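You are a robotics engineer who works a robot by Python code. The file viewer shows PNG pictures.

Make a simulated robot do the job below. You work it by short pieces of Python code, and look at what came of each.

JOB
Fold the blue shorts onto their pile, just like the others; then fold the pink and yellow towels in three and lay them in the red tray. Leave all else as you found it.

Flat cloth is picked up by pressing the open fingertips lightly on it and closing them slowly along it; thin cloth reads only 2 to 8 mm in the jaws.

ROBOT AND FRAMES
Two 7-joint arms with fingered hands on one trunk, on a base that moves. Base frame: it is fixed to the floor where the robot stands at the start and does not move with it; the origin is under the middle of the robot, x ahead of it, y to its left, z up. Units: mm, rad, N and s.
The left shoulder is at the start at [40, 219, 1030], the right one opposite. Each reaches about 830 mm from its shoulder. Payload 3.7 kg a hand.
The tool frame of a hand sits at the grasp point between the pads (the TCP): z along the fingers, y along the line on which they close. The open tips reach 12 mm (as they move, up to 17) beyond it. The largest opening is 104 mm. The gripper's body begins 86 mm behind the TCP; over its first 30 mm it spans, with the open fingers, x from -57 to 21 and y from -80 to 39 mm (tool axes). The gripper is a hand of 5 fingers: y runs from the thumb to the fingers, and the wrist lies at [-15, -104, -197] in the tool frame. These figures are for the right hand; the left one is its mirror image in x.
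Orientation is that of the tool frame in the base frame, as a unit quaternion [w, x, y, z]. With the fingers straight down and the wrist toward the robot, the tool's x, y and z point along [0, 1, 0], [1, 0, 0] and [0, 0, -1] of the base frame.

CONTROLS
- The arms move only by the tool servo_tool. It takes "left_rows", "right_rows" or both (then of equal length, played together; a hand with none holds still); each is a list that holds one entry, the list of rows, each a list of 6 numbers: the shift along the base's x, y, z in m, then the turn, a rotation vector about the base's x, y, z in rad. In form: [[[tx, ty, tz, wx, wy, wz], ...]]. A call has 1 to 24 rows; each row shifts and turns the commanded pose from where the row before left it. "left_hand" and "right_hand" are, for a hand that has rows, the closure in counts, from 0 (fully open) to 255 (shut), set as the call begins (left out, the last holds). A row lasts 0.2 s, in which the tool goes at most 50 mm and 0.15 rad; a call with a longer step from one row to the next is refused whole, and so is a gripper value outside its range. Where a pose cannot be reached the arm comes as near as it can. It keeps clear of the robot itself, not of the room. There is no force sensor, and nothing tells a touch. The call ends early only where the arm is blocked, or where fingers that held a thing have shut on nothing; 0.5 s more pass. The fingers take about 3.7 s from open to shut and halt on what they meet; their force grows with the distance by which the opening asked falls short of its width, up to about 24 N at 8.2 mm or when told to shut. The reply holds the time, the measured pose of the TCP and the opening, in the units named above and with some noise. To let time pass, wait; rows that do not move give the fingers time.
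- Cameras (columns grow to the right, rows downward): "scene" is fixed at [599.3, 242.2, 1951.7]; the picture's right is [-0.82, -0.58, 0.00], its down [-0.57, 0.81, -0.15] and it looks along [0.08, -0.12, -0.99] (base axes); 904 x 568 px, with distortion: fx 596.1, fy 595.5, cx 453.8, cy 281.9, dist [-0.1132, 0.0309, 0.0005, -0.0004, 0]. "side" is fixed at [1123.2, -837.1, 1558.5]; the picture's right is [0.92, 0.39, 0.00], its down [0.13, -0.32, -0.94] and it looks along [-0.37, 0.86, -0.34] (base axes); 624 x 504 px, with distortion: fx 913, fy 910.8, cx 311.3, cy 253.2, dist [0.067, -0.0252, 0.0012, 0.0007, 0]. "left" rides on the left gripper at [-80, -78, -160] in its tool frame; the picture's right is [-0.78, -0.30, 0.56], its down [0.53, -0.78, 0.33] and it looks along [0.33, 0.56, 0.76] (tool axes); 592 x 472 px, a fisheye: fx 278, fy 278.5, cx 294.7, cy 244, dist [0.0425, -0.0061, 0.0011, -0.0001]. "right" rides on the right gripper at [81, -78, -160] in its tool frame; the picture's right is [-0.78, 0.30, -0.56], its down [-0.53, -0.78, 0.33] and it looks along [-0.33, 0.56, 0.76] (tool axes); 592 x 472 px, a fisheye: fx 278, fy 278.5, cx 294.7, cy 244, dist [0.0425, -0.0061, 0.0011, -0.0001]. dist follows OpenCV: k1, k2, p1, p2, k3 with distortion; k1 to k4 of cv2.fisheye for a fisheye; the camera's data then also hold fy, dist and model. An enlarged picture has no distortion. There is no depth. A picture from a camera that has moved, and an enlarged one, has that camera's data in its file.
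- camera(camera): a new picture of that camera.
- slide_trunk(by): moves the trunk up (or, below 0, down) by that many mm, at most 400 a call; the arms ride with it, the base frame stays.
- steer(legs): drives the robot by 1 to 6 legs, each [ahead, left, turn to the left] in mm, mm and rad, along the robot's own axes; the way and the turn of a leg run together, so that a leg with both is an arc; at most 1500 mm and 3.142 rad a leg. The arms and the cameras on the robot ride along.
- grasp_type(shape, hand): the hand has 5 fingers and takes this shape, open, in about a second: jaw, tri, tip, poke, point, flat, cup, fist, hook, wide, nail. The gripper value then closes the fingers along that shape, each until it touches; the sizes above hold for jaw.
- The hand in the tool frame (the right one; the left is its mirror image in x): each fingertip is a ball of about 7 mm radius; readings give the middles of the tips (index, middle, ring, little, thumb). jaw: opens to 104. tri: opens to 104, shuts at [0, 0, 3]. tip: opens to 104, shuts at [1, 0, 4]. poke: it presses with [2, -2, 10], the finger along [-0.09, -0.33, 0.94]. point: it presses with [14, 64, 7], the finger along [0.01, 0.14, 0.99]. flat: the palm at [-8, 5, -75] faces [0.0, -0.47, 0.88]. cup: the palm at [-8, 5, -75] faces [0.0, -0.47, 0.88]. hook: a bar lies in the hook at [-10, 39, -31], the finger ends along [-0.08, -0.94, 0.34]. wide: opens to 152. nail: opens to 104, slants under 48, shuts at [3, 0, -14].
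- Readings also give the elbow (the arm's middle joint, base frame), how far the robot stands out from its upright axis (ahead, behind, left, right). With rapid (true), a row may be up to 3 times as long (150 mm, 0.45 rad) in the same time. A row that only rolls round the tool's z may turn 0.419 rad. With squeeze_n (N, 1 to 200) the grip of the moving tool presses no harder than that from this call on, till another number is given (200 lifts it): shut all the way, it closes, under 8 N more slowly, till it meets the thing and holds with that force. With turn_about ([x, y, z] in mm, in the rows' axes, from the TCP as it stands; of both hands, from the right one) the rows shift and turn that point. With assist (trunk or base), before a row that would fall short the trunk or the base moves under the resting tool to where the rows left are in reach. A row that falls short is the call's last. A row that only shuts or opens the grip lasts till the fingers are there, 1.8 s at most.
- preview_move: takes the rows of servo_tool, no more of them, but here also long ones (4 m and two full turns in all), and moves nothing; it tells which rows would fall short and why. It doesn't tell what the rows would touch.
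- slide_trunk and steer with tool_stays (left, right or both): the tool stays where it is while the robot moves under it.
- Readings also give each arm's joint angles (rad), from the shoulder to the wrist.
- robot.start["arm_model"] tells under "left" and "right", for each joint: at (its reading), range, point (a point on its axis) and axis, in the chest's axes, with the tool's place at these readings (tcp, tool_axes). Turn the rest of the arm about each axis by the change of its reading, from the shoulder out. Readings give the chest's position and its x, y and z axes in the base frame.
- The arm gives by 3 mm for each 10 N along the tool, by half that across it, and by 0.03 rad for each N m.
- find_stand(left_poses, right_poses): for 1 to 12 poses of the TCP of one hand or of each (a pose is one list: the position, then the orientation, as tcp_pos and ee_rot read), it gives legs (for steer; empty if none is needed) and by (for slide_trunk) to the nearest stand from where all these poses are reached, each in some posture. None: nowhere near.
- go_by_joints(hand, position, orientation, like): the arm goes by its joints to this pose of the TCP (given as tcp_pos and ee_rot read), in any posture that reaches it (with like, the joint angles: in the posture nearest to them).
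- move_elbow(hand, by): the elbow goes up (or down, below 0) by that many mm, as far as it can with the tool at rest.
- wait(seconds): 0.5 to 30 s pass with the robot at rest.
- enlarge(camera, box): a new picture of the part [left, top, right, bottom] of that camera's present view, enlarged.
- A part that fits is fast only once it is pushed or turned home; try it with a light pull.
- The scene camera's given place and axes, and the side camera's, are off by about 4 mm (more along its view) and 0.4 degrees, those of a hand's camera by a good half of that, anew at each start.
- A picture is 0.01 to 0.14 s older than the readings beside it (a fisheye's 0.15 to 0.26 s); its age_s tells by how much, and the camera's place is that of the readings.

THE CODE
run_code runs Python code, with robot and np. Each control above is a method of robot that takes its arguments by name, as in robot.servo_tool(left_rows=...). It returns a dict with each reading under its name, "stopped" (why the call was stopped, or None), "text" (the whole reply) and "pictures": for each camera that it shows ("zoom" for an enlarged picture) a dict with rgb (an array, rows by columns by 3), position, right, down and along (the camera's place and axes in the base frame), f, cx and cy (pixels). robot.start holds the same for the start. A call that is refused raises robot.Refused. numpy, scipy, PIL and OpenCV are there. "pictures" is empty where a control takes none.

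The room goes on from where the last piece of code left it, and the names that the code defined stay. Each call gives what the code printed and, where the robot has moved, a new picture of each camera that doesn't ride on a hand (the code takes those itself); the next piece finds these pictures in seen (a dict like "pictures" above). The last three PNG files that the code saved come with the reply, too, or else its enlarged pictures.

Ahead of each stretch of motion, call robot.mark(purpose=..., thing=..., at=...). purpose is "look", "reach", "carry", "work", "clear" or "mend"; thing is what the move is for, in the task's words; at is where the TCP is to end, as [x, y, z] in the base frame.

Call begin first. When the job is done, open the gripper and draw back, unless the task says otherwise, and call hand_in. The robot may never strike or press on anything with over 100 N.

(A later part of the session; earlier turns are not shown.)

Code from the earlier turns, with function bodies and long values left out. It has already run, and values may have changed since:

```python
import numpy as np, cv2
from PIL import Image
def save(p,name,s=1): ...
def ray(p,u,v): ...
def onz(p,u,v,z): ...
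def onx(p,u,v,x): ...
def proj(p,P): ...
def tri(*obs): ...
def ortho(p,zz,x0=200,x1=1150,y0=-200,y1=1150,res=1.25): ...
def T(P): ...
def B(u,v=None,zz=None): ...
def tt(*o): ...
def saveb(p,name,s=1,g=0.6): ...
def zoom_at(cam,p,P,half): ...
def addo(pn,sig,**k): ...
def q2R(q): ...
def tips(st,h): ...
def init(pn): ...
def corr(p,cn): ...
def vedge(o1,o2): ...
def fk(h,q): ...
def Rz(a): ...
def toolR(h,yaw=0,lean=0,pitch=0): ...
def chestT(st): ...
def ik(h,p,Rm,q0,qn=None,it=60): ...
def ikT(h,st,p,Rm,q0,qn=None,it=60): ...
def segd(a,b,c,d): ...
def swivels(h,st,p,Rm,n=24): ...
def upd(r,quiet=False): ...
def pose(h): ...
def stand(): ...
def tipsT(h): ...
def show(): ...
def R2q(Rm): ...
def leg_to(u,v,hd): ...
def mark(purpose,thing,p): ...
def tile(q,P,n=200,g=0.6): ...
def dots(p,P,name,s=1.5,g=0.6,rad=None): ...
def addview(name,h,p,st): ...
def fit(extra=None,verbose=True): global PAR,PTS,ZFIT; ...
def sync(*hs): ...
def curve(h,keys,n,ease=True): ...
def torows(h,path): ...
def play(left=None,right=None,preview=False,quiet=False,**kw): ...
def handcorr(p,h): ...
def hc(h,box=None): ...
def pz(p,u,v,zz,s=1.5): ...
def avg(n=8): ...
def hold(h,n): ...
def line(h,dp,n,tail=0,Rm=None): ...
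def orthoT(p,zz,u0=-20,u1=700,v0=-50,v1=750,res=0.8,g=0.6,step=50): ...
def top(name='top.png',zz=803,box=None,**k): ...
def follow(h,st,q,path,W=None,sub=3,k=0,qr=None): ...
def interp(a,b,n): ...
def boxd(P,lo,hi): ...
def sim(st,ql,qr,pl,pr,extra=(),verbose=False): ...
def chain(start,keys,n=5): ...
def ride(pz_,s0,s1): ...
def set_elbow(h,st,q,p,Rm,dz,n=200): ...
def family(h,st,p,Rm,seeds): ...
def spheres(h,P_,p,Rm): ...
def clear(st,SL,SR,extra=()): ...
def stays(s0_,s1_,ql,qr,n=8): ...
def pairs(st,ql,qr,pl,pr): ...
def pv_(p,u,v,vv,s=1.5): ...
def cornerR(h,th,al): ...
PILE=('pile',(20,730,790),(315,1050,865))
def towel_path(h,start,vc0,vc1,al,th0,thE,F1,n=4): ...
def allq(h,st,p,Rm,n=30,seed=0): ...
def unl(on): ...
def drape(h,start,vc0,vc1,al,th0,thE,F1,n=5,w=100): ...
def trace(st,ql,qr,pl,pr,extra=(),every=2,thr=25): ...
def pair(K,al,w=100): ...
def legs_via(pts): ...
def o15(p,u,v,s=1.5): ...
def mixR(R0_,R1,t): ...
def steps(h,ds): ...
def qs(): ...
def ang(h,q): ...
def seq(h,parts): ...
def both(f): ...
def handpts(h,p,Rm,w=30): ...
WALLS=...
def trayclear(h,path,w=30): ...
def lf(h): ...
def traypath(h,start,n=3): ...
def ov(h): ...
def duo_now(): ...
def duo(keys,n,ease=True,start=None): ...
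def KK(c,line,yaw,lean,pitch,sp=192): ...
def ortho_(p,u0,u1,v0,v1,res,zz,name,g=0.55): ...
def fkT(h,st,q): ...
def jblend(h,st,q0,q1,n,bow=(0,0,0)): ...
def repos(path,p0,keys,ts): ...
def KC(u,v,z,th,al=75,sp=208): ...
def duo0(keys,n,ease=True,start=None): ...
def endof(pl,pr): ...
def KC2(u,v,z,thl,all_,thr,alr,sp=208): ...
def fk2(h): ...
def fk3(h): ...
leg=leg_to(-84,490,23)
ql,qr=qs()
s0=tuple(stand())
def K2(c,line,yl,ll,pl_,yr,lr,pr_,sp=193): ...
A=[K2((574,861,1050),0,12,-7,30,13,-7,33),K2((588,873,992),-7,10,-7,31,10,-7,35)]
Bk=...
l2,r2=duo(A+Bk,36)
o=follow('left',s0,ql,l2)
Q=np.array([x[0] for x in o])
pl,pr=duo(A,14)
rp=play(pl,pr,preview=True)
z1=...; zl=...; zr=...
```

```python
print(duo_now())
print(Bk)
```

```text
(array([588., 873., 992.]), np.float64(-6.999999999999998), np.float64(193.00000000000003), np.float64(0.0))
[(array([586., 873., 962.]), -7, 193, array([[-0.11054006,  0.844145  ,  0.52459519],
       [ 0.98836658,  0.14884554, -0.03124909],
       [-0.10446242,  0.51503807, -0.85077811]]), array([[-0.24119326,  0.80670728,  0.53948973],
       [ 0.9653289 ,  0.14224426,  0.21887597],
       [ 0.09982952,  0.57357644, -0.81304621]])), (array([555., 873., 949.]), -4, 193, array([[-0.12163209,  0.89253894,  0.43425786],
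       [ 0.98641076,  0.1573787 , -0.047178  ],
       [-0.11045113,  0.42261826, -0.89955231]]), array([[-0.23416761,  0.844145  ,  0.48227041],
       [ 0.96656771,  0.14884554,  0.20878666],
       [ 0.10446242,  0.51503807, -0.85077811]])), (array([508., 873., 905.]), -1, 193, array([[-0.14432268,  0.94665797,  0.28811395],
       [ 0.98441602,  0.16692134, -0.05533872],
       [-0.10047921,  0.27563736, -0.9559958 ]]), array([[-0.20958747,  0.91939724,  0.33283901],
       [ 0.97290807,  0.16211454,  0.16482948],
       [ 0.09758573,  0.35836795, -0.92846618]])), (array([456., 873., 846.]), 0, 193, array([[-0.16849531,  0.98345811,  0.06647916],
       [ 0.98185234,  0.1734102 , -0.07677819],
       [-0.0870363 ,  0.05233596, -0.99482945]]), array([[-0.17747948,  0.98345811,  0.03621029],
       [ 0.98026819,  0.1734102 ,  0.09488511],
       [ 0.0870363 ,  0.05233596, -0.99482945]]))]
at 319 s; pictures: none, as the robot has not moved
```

```python
pl,pr=duo(Bk[:3],11)
st=stand(); ql,qr=qs()
print(st)
print(sim(st,ql,qr,pl,pr,extra=[PILE]))
print(trayclear('left',pl,5),trayclear('right',pr,5))
a=robot.enlarge(camera='side',box=[400,200,560,360])['pictures']['zoom']; saveb(a,'s1.png')
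b=robot.enlarge(camera='scene',box=[110,470,270,568])['pictures']['zoom']; saveb(b,'s2.png')
saveb(robot.camera(camera='scene')['pictures']['scene'],'s3.png')
```

```text
[ -84.22572064  491.70503148   23.72124238 1134.9       ]
(array([ 1.57418278,  0.52440558, -1.87929687,  0.94164079,  1.65552773,
       -0.39789039,  0.25029908]), array([ 1.5226653 ,  0.08877591, -1.77758867,  1.26615836,  0.53439864,
       -1.24821589,  1.74361581]), {'door': 64, 'wall': 45, 'table': 184, 'rail': 131, 'arms': 31, 'chest': 152, 'pile': 139, 'err': 0, 'liml': 37, 'limr': 49}, (array([  67.,  952., 1131.]), array([ 335.,  426., 1116.])))
51 54
at 319 s; pictures: s1.png, s2.png, s3.png
```

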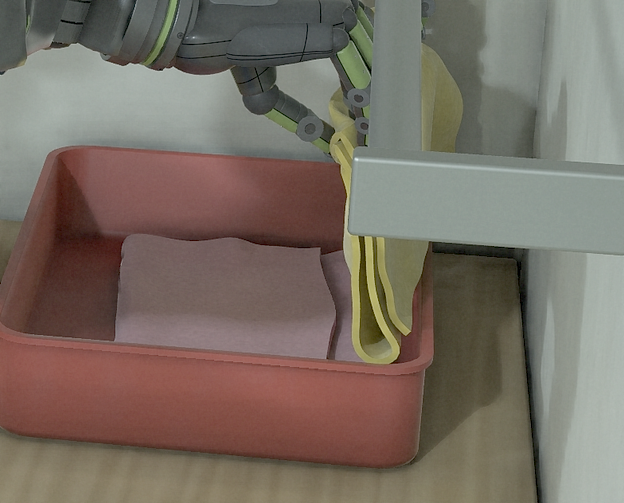

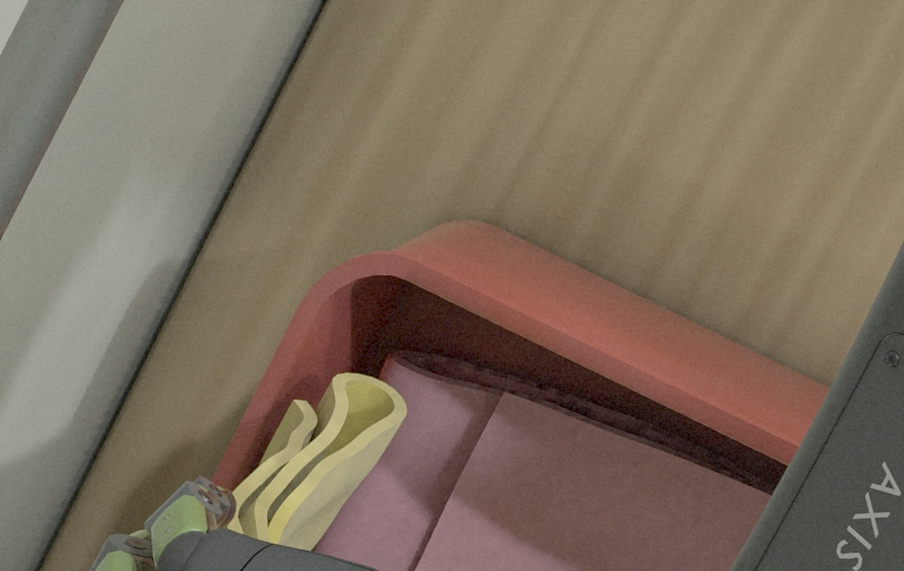

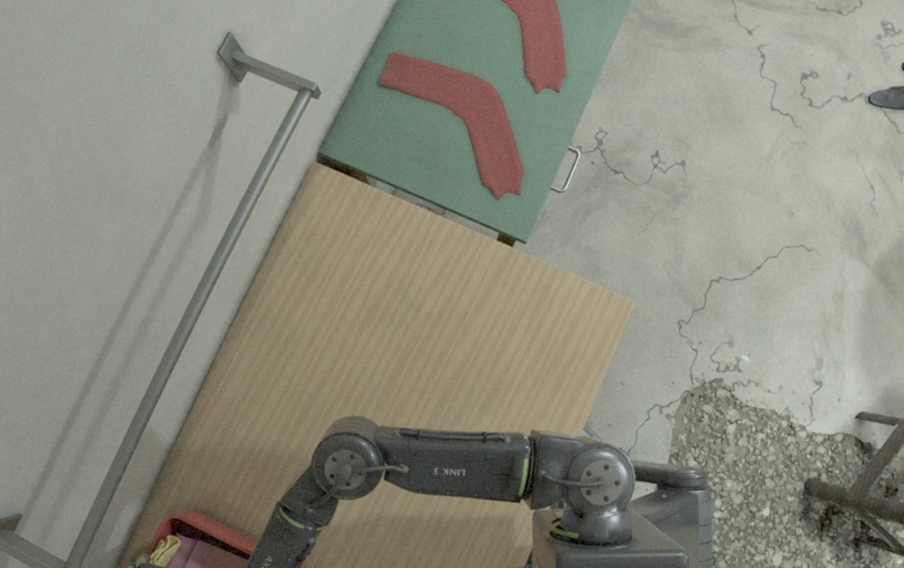

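```python
mark('carry','yellow towel',(456,873,846))
r=play(pl,pr)
a=robot.enlarge(camera='side',box=[400,200,560,360])['pictures']['zoom']; saveb(a,'s1.png')
b=robot.enlarge(camera='scene',box=[110,470,270,568])['pictures']['zoom']; saveb(b,'s2.png')
zl=hc('left'); zr=hc('right')
im=np.hstack([zl['rgb'],zr['rgb']]); saveb({'rgb':im},'h.png',1.4)
```

```text
t 322.2 stand [ -84.2  491.7   23.7 1133.3]
  left tcp [509.3 968.6 904.9] w 0.0 elbow [  67.  956. 1146.] q [ 1.64  0.52 -2.01  0.99  1.69 -0.34  0.32]
  right tcp [506.6 777.3 909.5] w 0.2 elbow [ 337.  424. 1121.] q [ 1.54  0.11 -1.8   1.31  0.54 -1.26  1.77]
    left off cmd [-0.4 -0.9 -0.1] [-0.  -0.2 -0.1]
    right off cmd [0.3 0.8 0. ] [ 0.1 -0.4 -0. ]
at 322 s; pictures: scene, side, s1.png, s2.png, h.png
```

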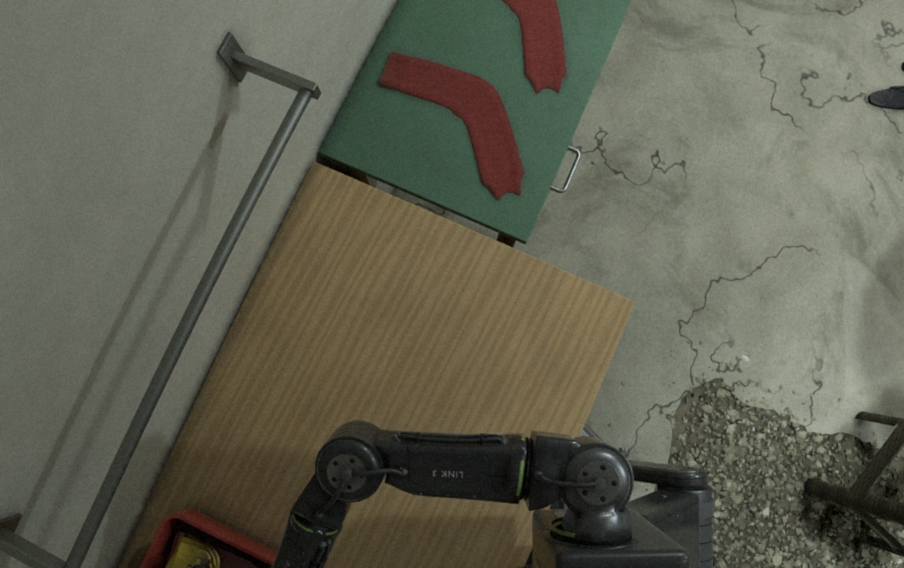

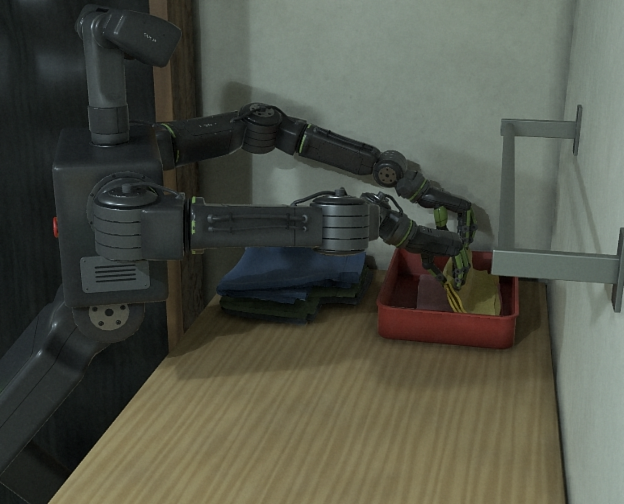

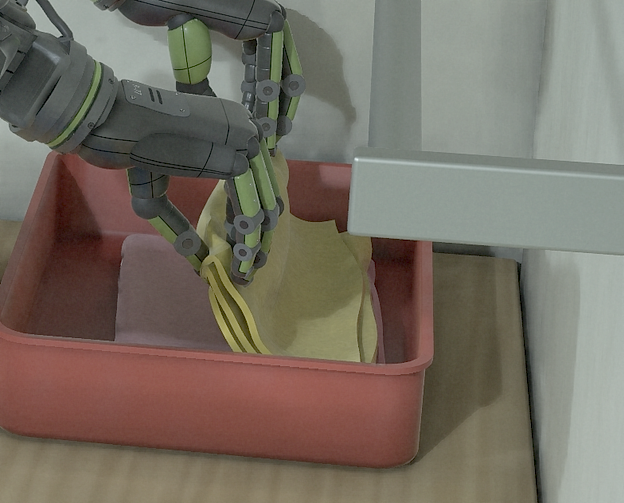

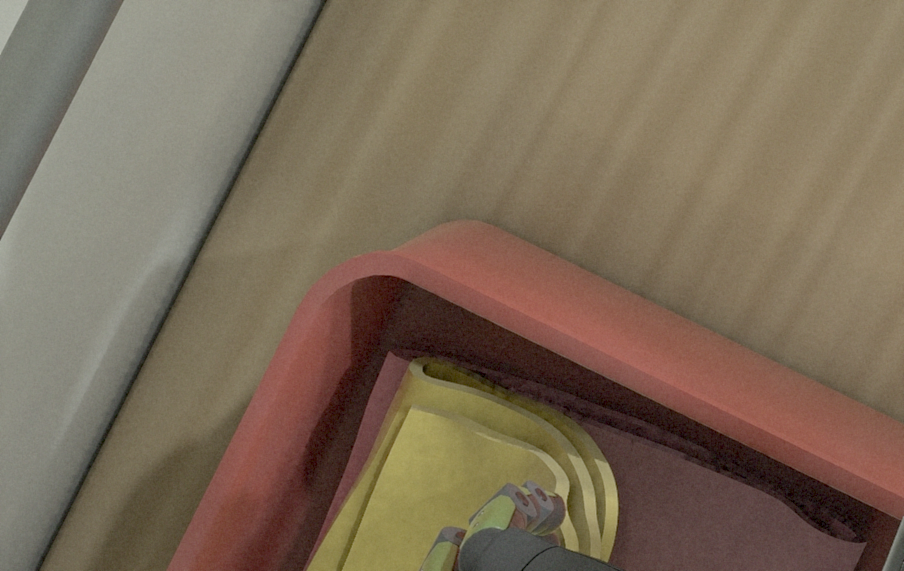

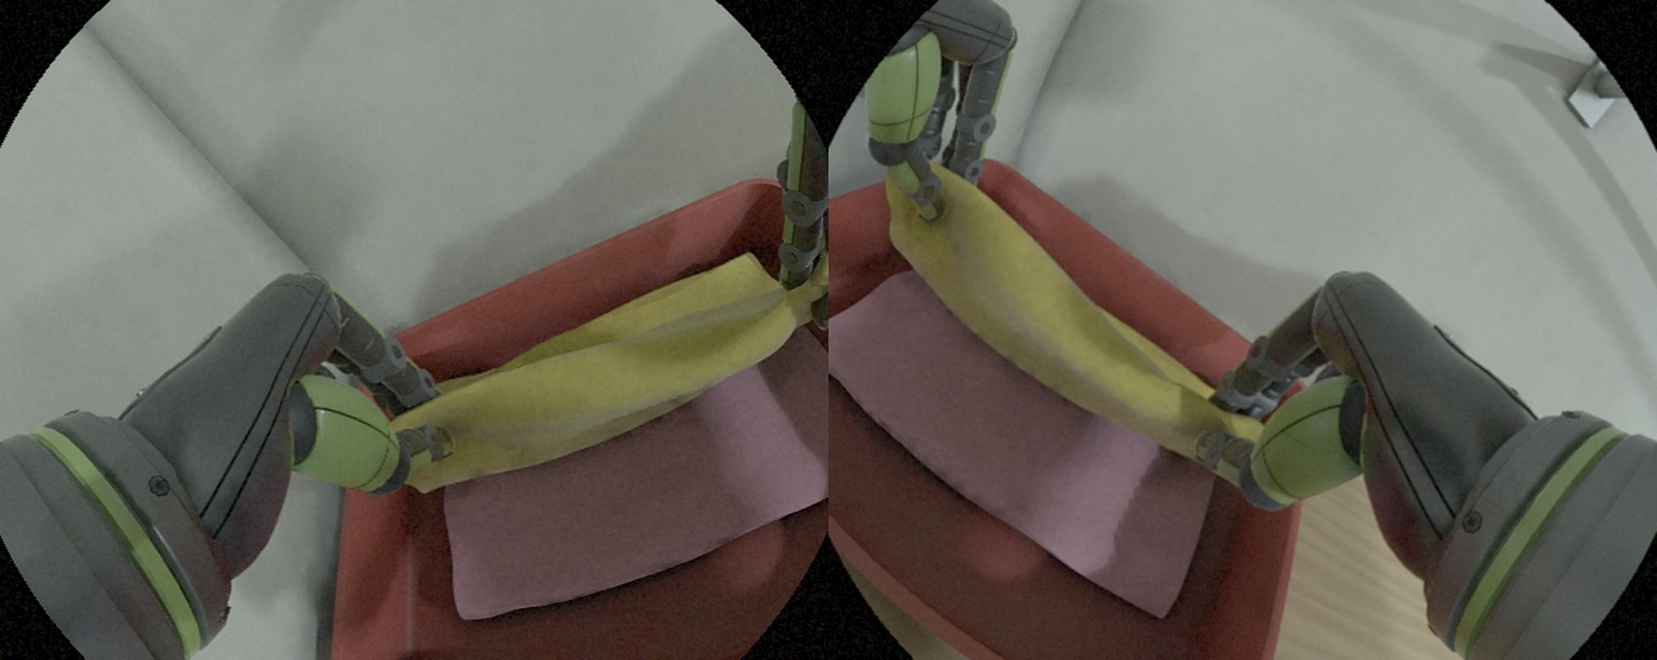

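```python
pl,pr=duo([K2((479,873,872),0,10,-5,8,10,-5,10),K2((455,873,846),0,10,-5,3,10,-5,3)],8)
st=stand(); ql,qr=qs()
print(sim(st,ql,qr,pl,pr,extra=[PILE]))
print(trayclear('left',pl,5),trayclear('right',pr,5))
r=play(pl,pr)
a=robot.enlarge(camera='side',box=[400,200,560,360])['pictures']['zoom']; saveb(a,'s1.png')
b=robot.enlarge(camera='scene',box=[110,470,270,568])['pictures']['zoom']; saveb(b,'s2.png')
zl=hc('left'); zr=hc('right')
im=np.hstack([zl['rgb'],zr['rgb']]); saveb({'rgb':im},'h.png',1.4)
```

```text
(array([ 1.59438472,  0.54881281, -2.02207465,  1.00037386,  1.77014825,
       -0.5152412 ,  0.23298549]), array([ 1.46163007,  0.04725073, -1.72738095,  1.19104029,  0.81326158,
       -1.24422914,  1.61358689]), {'door': 58, 'wall': 44, 'table': 152, 'rail': 193, 'arms': 18, 'chest': 147, 'pile': 91, 'err': 0, 'liml': 54, 'limr': 45}, (array([  60.,  958., 1132.]), array([ 328.,  438., 1096.])))
18 17
t 324.4 stand [ -84.2  491.7   23.7 1133.7]
  left tcp [454.1 968.1 846.5] w 0.0 elbow [  56.  964. 1136.] q [ 1.61  0.56 -2.02  1.05  1.72 -0.51  0.3 ]
  right tcp [454.9 777.2 850.7] w 0.0 elbow [ 331.  436. 1099.] q [ 1.47  0.07 -1.73  1.23  0.81 -1.26  1.63]
    left off cmd [-0.9 -1.4  0.5] [-0.3 -0.  -0.1]
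    right off cmd [-0.1  0.7  0.2] [-0.   0.  -0.1]
at 324 s; pictures: scene, side, s1.png, s2.png, h.png
```

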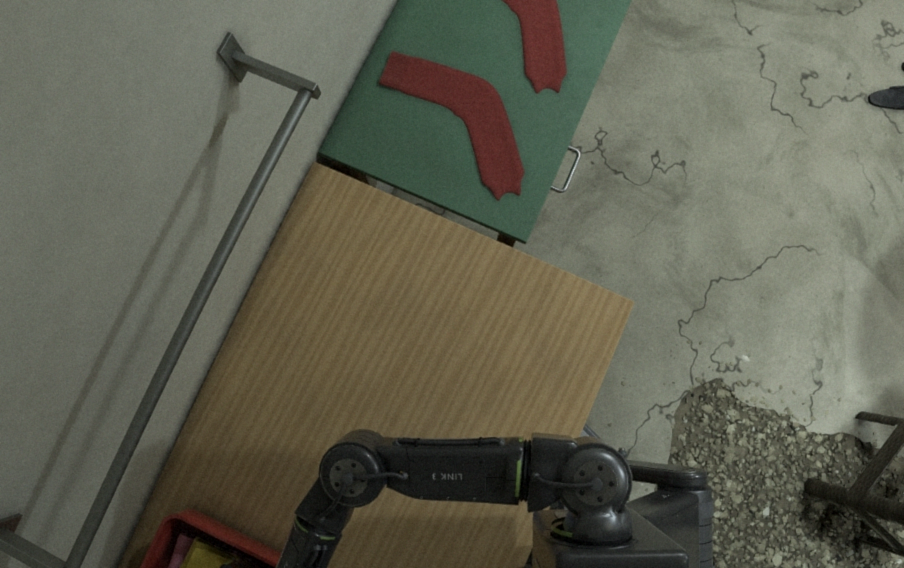

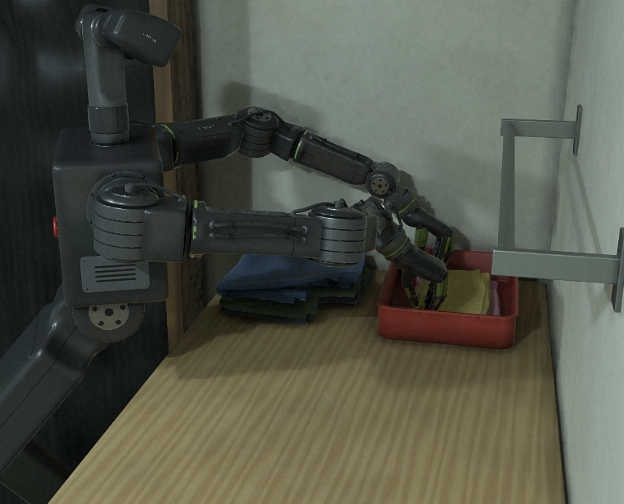

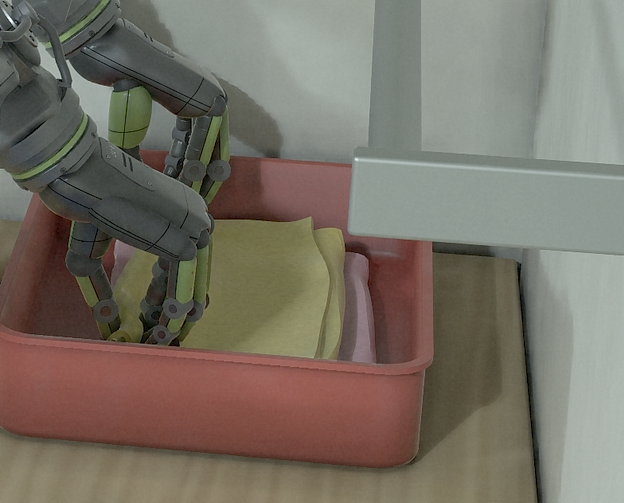

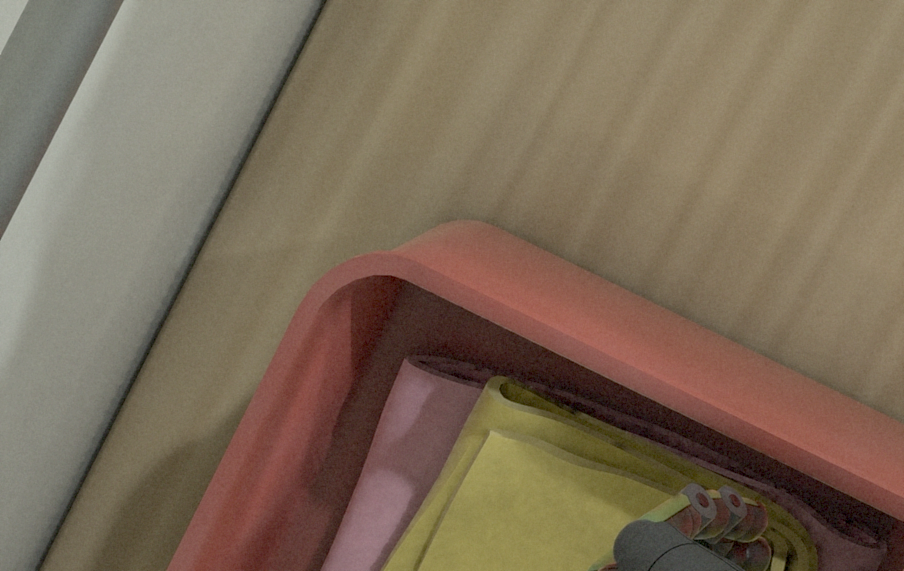

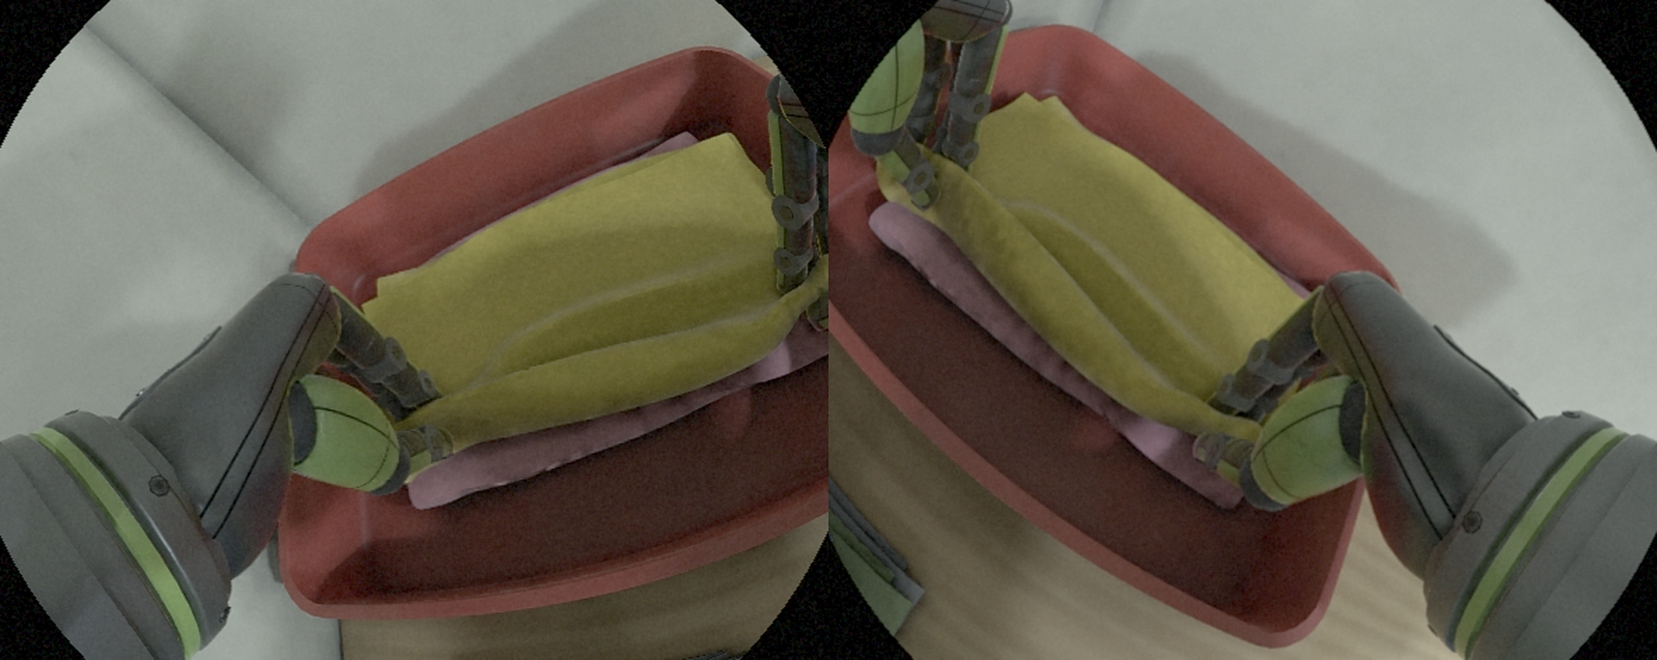

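```python
ortho_(zl,350,640,690,1070,0.5,835,'ol.png'); ortho_(zr,350,640,690,1070,0.5,835,'or.png')
a=np.hstack([np.array(Image.open('ol.png')),np.array(Image.open('or.png'))]); Image.fromarray(a).save('o.png')
k1=[KK((439,871,847),0,10,-5,0),KK((436,871,852),0,10,-5,0)]
pl1,pr1=duo(k1,7,ease=False)
s0=(np.array([436,871,852.]),0,192,0,k1[-1][3],k1[-1][4])
pl2,pr2=duo([KK((444,870,884),0,10,-6,0),KK((466,862,915),2,12,-7,2)],6,start=s0)
st=stand(); ql,qr=qs()
print(sim(st,ql,qr,pl1+pl2,pr1+pr2,extra=[PILE]))
for w in (10,31):
    print(w,trayclear('left',pl1+pl2,w),trayclear('right',pr1+pr2,w))
print(tipsT('left') if callable(tipsT) else tipsT)
print(tipsT('right'))
z1=hc('left',[230,230,400,380]); z2=hc('right',[190,230,360,380])
saveb({'rgb':np.hstack([z1['rgb'],z2['rgb']])},'h.png',1.3)
```

```text
(array([ 1.71012099,  0.54939378, -1.98516929,  1.03223694,  1.78449278,
       -0.65631659,  0.30015402]), array([ 1.56487663,  0.13243261, -1.6454515 ,  1.25941634,  0.92391932,
       -1.26676248,  1.50012213]), {'door': 50, 'wall': 44, 'table': 153, 'rail': 182, 'arms': 17, 'chest': 148, 'pile': 79, 'err': 0, 'liml': 54, 'limr': 45}, (array([  59.,  957., 1166.]), array([ 340.,  414., 1131.])))
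10 18 16
31 17 18
[[ 459.29245054  962.44481618  843.60386637]
 [ 457.72280041  978.2328548   842.0859615 ]
 [ 449.01880504  995.22578496  844.6139625 ]
 [ 448.27201374 1011.69044184  854.15793319]
 [ 438.66176337  964.30261598  841.15573921]]
[[453.88585698 783.11980612 847.40799841]
 [454.88512026 768.52855838 846.06005089]
 [459.75524112 750.08538556 847.70361381]
 [464.24158506 735.01268275 858.90032529]
 [435.55056226 776.06631585 848.38536359]]
at 324 s; pictures: or.png, o.png, h.png
```

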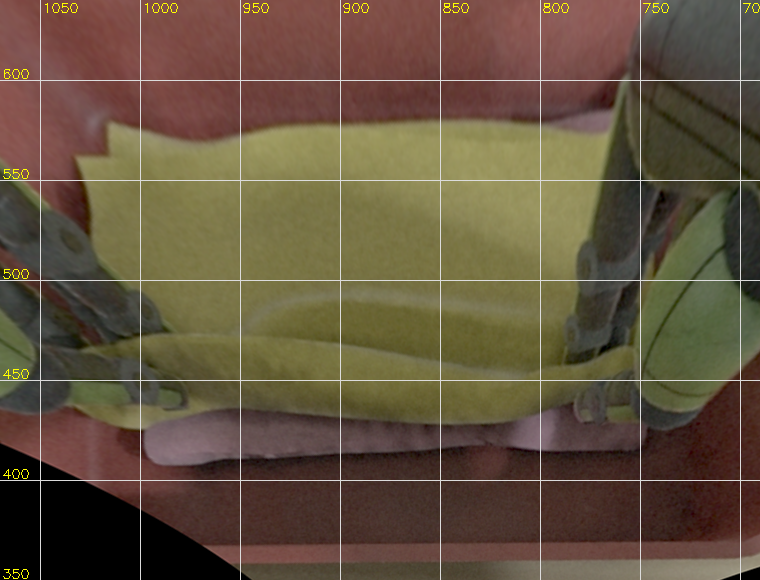

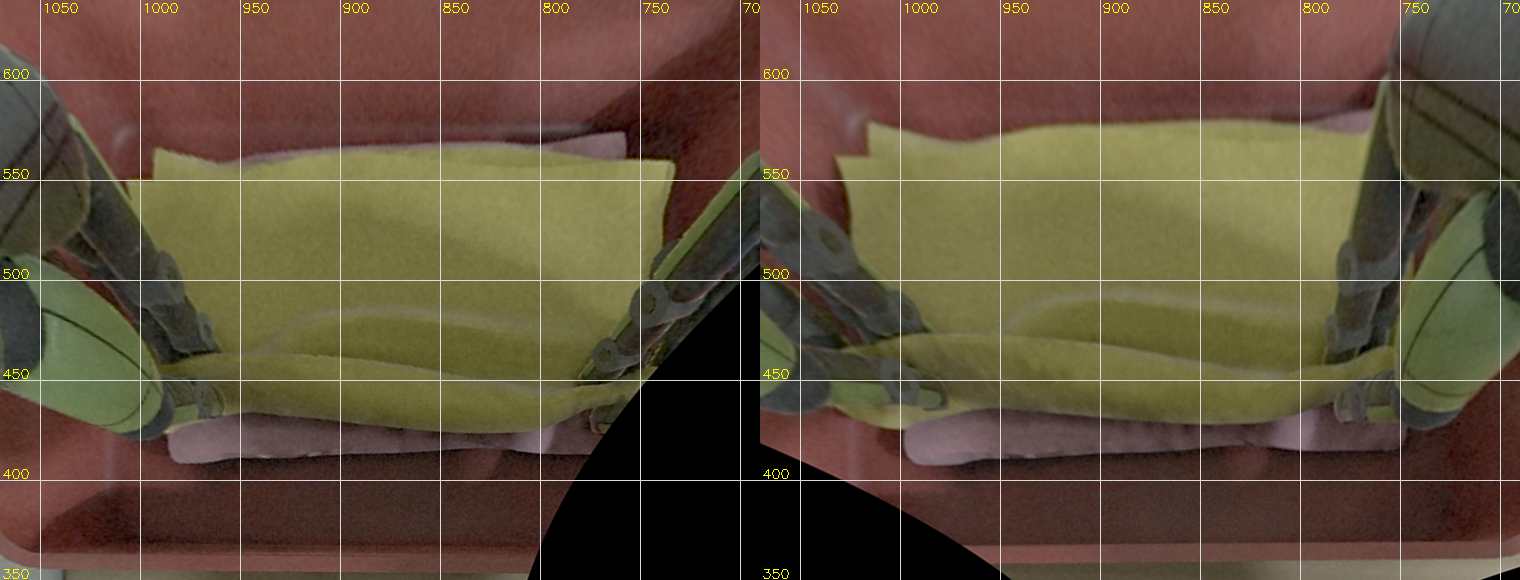

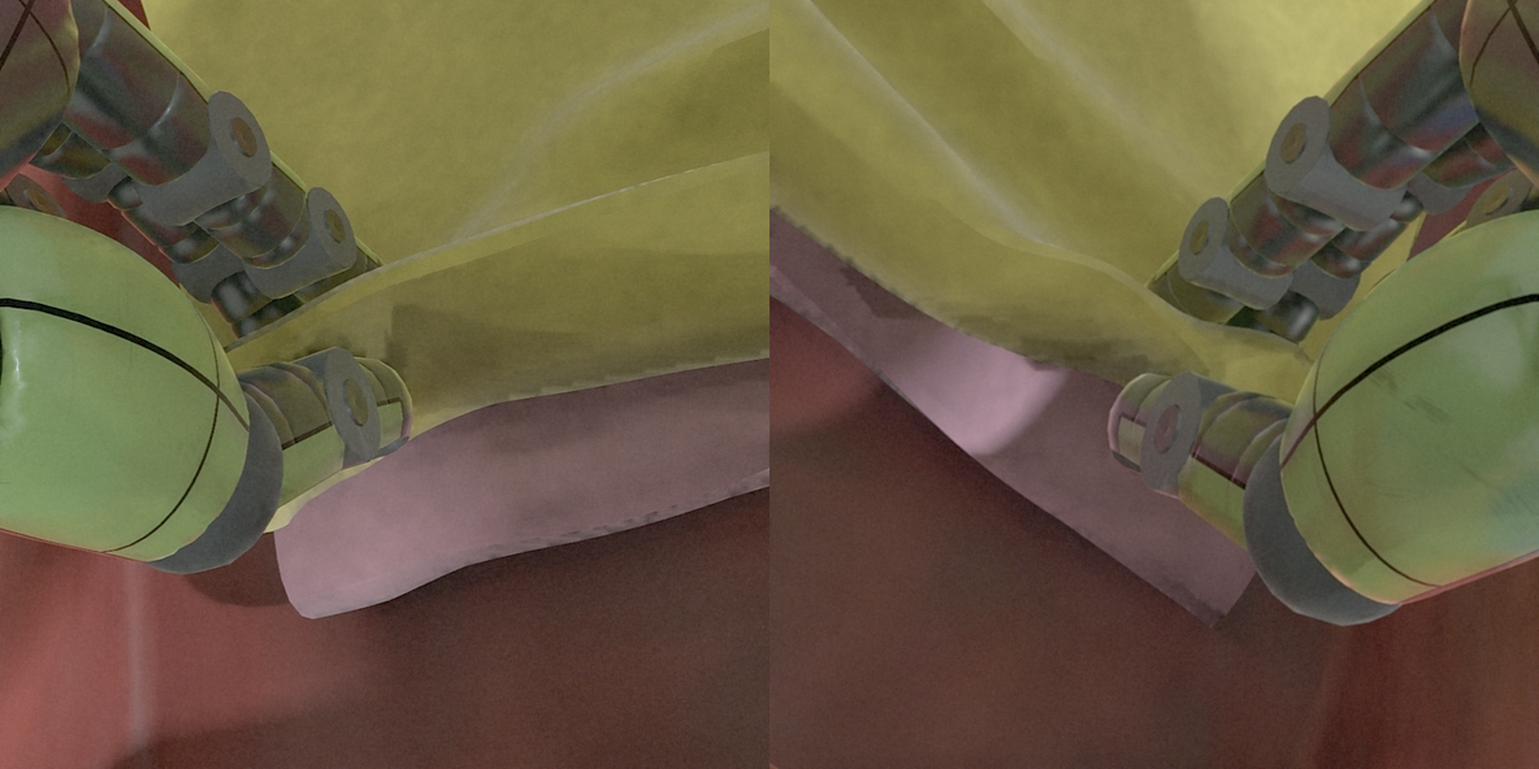

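```python
k1=[KK((447,872,846),0,10,-5,1),KK((444,872,850),0,10,-5,0)]
pl1,pr1=duo(k1,8,ease=False)
s0=(np.array([444,872,850.]),0,192,0,k1[-1][3],k1[-1][4])
pl2,pr2=duo([KK((448,870,884),0,10,-6,0),KK((466,862,920),2,12,-7,2)],6,start=s0)
print(sim(st,ql,qr,pl1+pl2,pr1+pr2,extra=[PILE]))
cl=[trayclear('left',pl1+pl2,46),trayclear('right',pr1+pr2,46)]; print(cl)
if min(cl)>8:
    mark('clear','yellow towel',(466,862,920))
    r=play(pl1+pl2,pr1+pr2,left_hand=145,right_hand=145)
    a=robot.enlarge(camera='side',box=[400,200,560,360])['pictures']['zoom']; saveb(a,'s1.png')
    zl=hc('left'); zr=hc('right')
    ortho_(zl,350,640,690,1070,0.5,835,'ol.png'); ortho_(zr,350,640,690,1070,0.5,835,'or.png')
    a=np.hstack([np.array(Image.open('ol.png')),np.array(Image.open('or.png'))]); Image.fromarray(a).save('o.png')
    a=robot.enlarge(camera='side',box=[400,230,530,360])['pictures']['zoom']; saveb(a,'s1.png')
    im=np.hstack([zl['rgb'],zr['rgb']]); saveb({'rgb':im},'h.png',1.4)
```

```text
(array([ 1.71836836,  0.55071522, -1.98251697,  1.03406668,  1.78630207,
       -0.66558643,  0.29977291]), array([ 1.57289724,  0.13303551, -1.64094408,  1.26071607,  0.93112943,
       -1.27300858,  1.49538233]), {'door': 54, 'wall': 44, 'table': 153, 'rail': 180, 'arms': 17, 'chest': 147, 'pile': 86, 'err': 0, 'liml': 56, 'limr': 45}, (array([  58.,  957., 1168.]), array([ 340.,  413., 1133.])))
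[15, 20]
t 328.2 stand [ -84.2  491.7   23.7 1134.4]
  left tcp [462.3 957.2 920.2] w 44.8 elbow [  56.  962. 1173.] q [ 1.74  0.56 -2.    1.07  1.77 -0.66  0.34]
  right tcp [468.9 766.2 924.6] w 45.6 elbow [ 343.  409. 1132.] q [ 1.56  0.16 -1.62  1.31  0.91 -1.29  1.51]
    left off cmd [-0.3 -0.8  0.2] [-0.3  0.2 -0.1]
    right off cmd [-0.4  0.1  0.1] [ 0.3 -0.2 -0.1]
at 328 s; pictures: scene, side, o.png, s1.png, h.png
```

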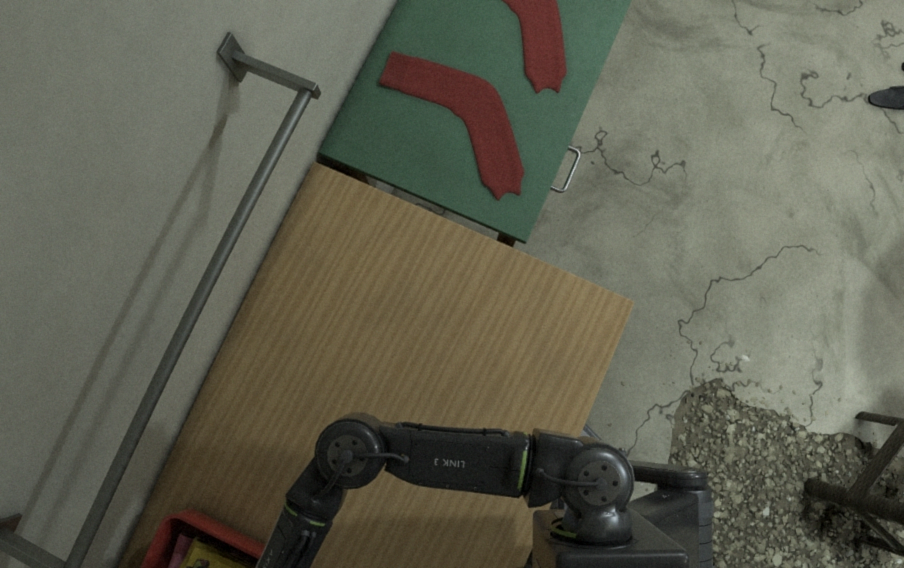

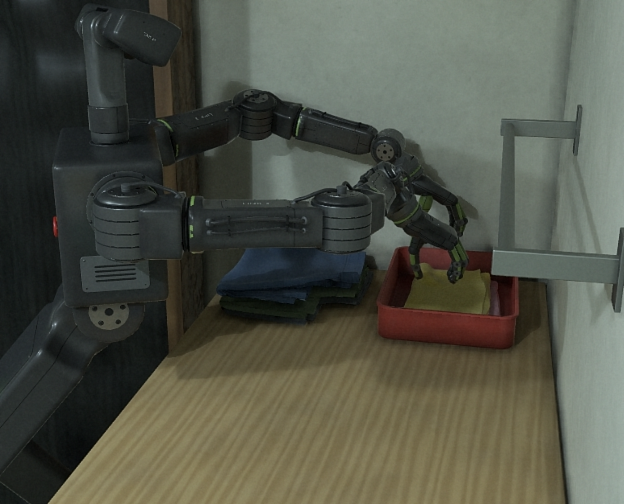

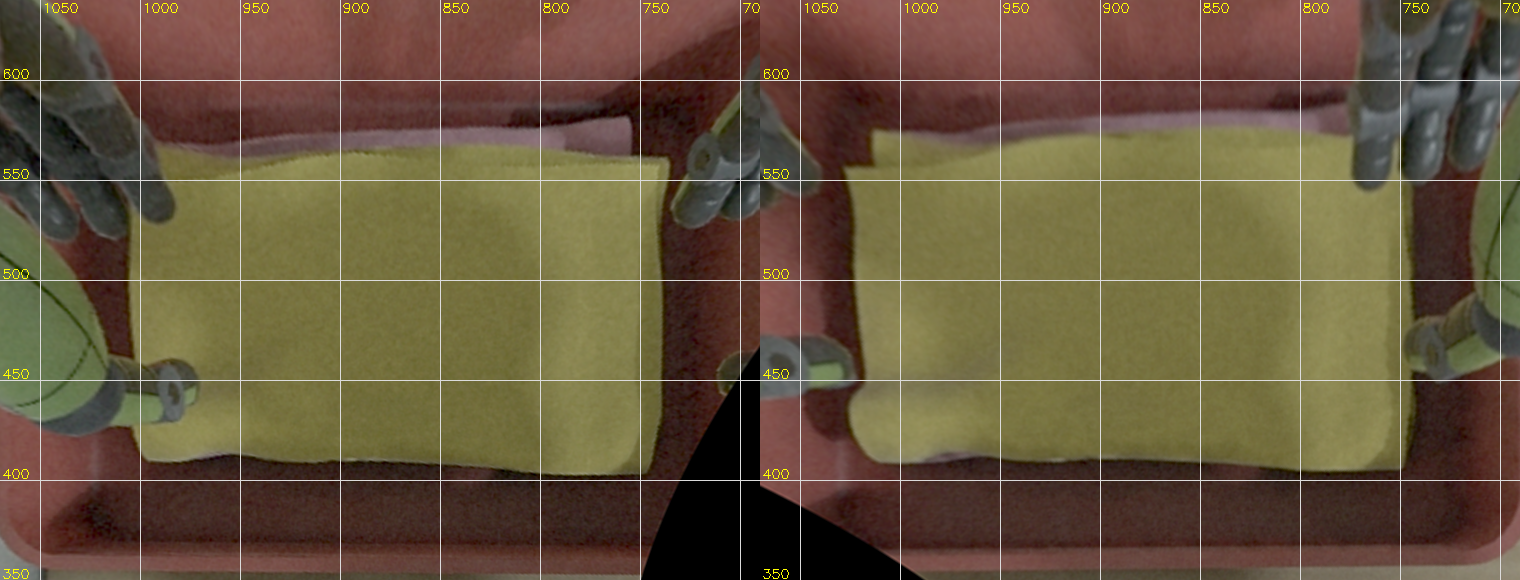

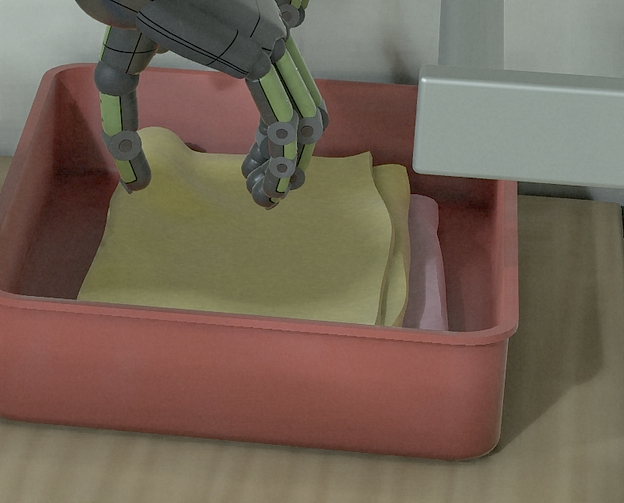

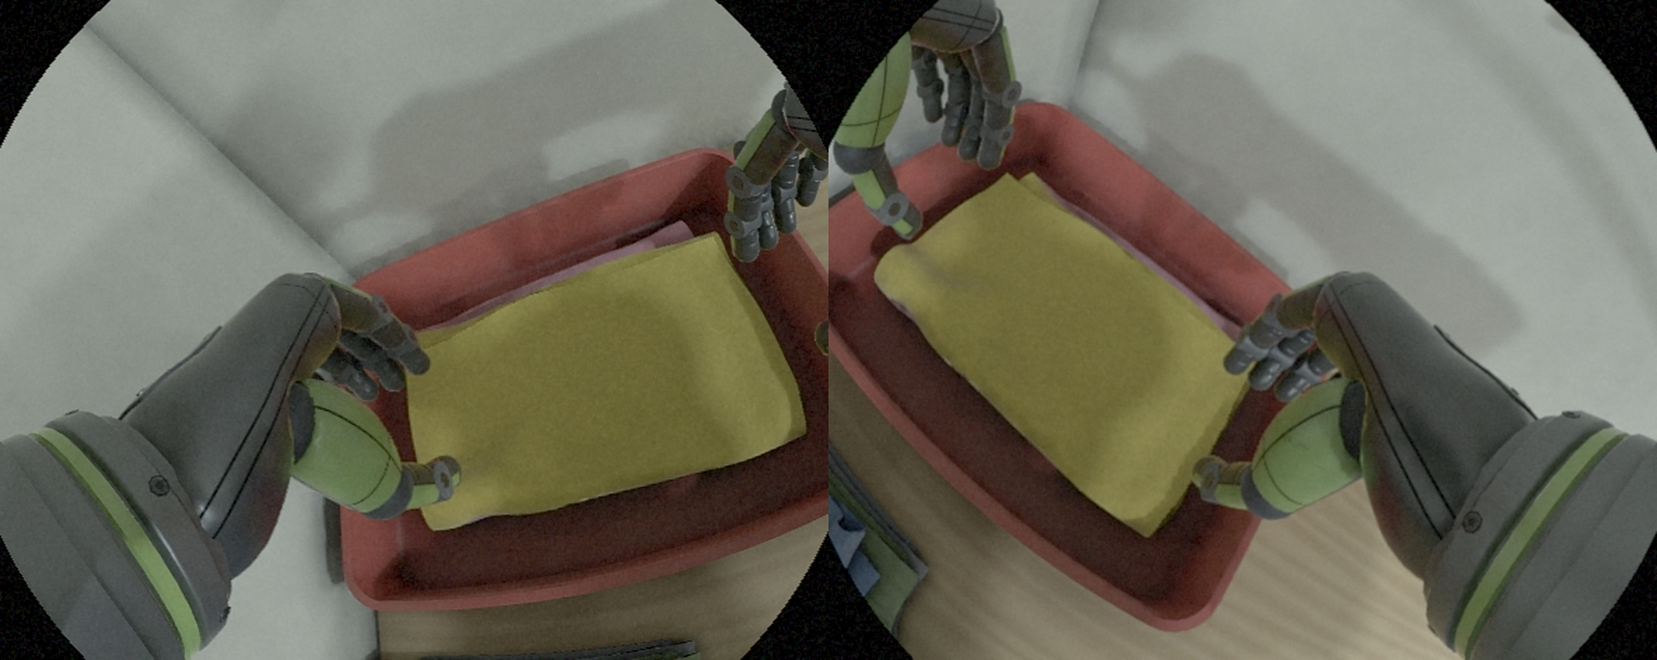

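```python
z1=hc('left',[270,300,410,412]); z2=hc('right',[10,140,130,260])
saveb(z1,'z1.png',1.5); saveb(z2,'z2.png',1.5)
a=robot.enlarge(camera='side',box=[405,250,465,310])['pictures']['zoom']; saveb(a,'s1.png',1.3)
```

```text
at 328 s; pictures: z1.png, z2.png, s1.png
```

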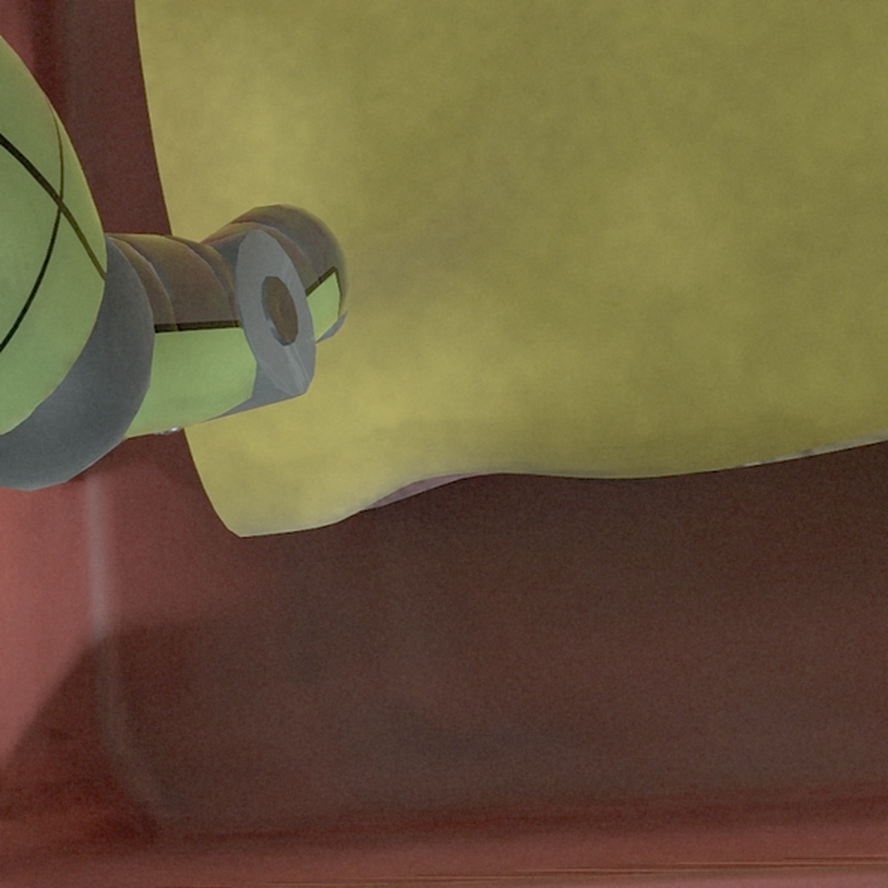

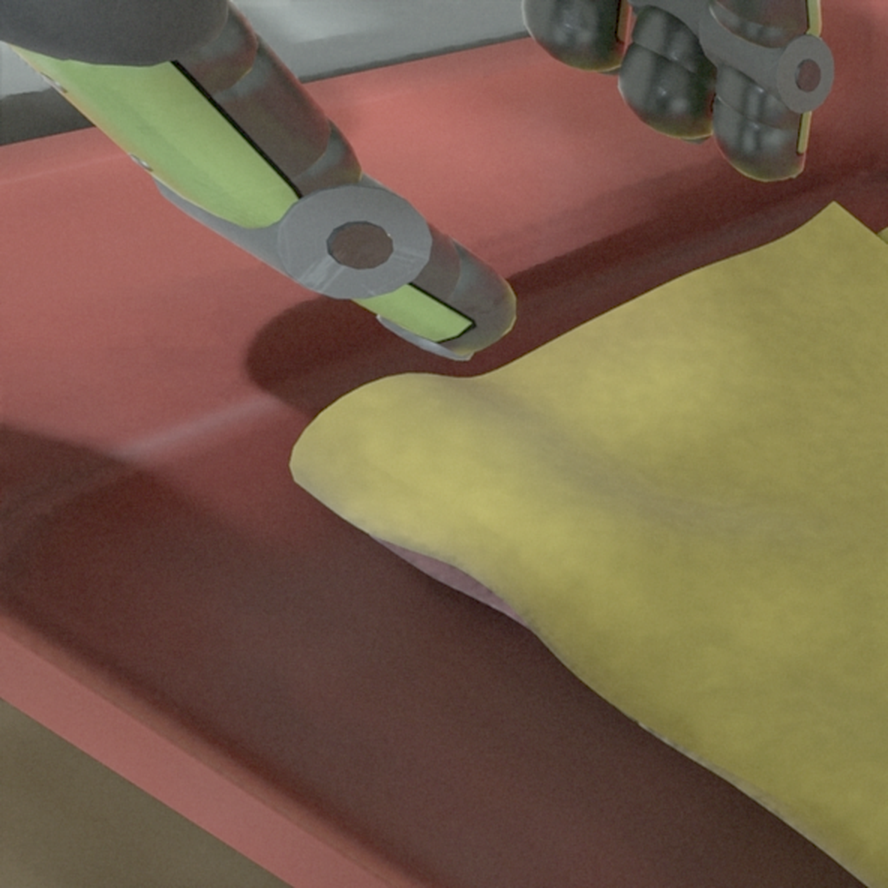

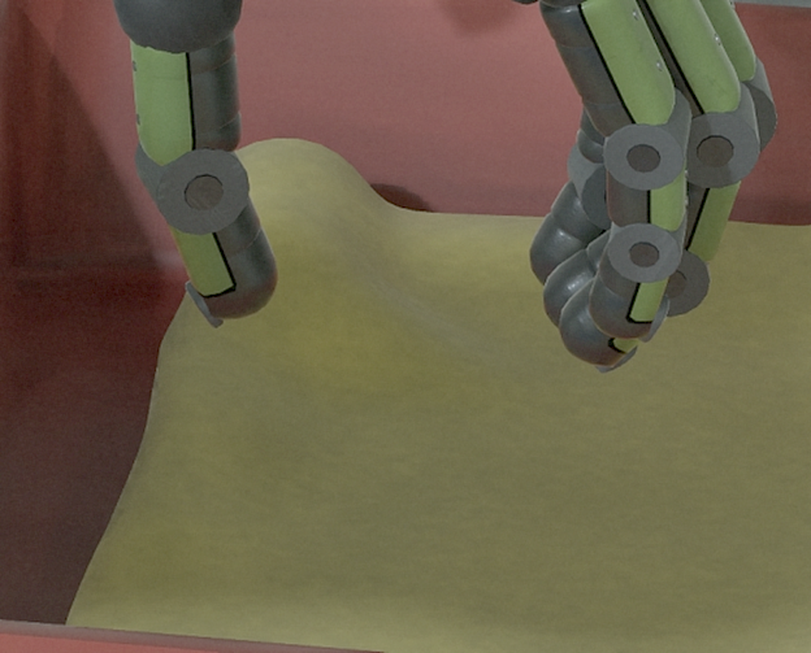

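```python
sa=corr(a,'side')
for vv in (1000,1010,1020):
    print(vv,[pv_(sa,x,y,vv,1.3) for x,y in [(295,138),(400,208),(500,216),(780,224),(160,345)]])
print(T(z1['position']),T(z2['position']))
for zz in (825,835,845,855):
    print(zz,'L corner',pz(z1,240,536,zz),'R corner',pz(z2,293,470,zz),'R crest',pz(z2,380,380,zz),'R foot',pz(z2,480,376,zz),'R far',pz(z2,833,202,zz))
print(WALLS)
print(tipsT('left').round(1))
```

```text
1000 [array([ 430.5, 1000. ,  847.8]), array([ 452.3, 1000. ,  834.4]), array([ 472.4, 1000. ,  834.2]), array([ 528.1, 1000. ,  836.9]), array([ 405. , 1000. ,  800.6])]
1010 [array([ 429.7, 1010. ,  844.1]), array([ 451.6, 1010. ,  830.5]), array([ 471.8, 1010. ,  830.4]), array([ 527.8, 1010. ,  833.1]), array([ 404.1, 1010. ,  796.6])]
1020 [array([ 429. , 1020. ,  840.3]), array([ 451. , 1020. ,  826.7]), array([ 471.3, 1020. ,  826.6]), array([ 527.6, 1020. ,  829.3]), array([ 403.2, 1020. ,  792.6])]
[ 392.40307586  880.93475564 1086.53545054] [ 374.50438201  807.42534662 1090.52473197]
825 L corner [410.  999.6 825. ] R corner [ 412.  1020.2  825. ] R crest [ 438.  1032.9  825. ] R foot [ 452.7 1024.6  825. ] R far [ 562.4 1035.4  825. ]
835 L corner [409.3 995.1 835. ] R corner [ 410.6 1012.2  835. ] R crest [ 435.6 1024.4  835. ] R foot [ 449.7 1016.4  835. ] R far [ 555.3 1026.8  835. ]
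845 L corner [408.6 990.6 845. ] R corner [ 409.2 1004.2  845. ] R crest [ 433.2 1015.9  845. ] R foot [ 446.8 1008.2  845. ] R far [ 548.2 1018.2  845. ]
855 L corner [408. 986. 855.] R corner [407.8 996.2 855. ] R crest [ 430.8 1007.5  855. ] R foot [ 443.8 1000.   855. ] R far [ 541.2 1009.6  855. ]
[((362, 701, 790), (372, 1050, 864)), ((620, 701, 790), (630, 1050, 864)), ((362, 701, 790), (630, 711, 864)), ((362, 1040, 790), (630, 1050, 864))]
[[ 492.5  957.5  918.3]
 [ 489.   973.4  916.1]
 [ 487.   989.7  917.9]
 [ 484.3 1005.7  927.5]
 [ 431.9  949.9  916.7]]
at 328 s; pictures: none, as the robot has not moved
```

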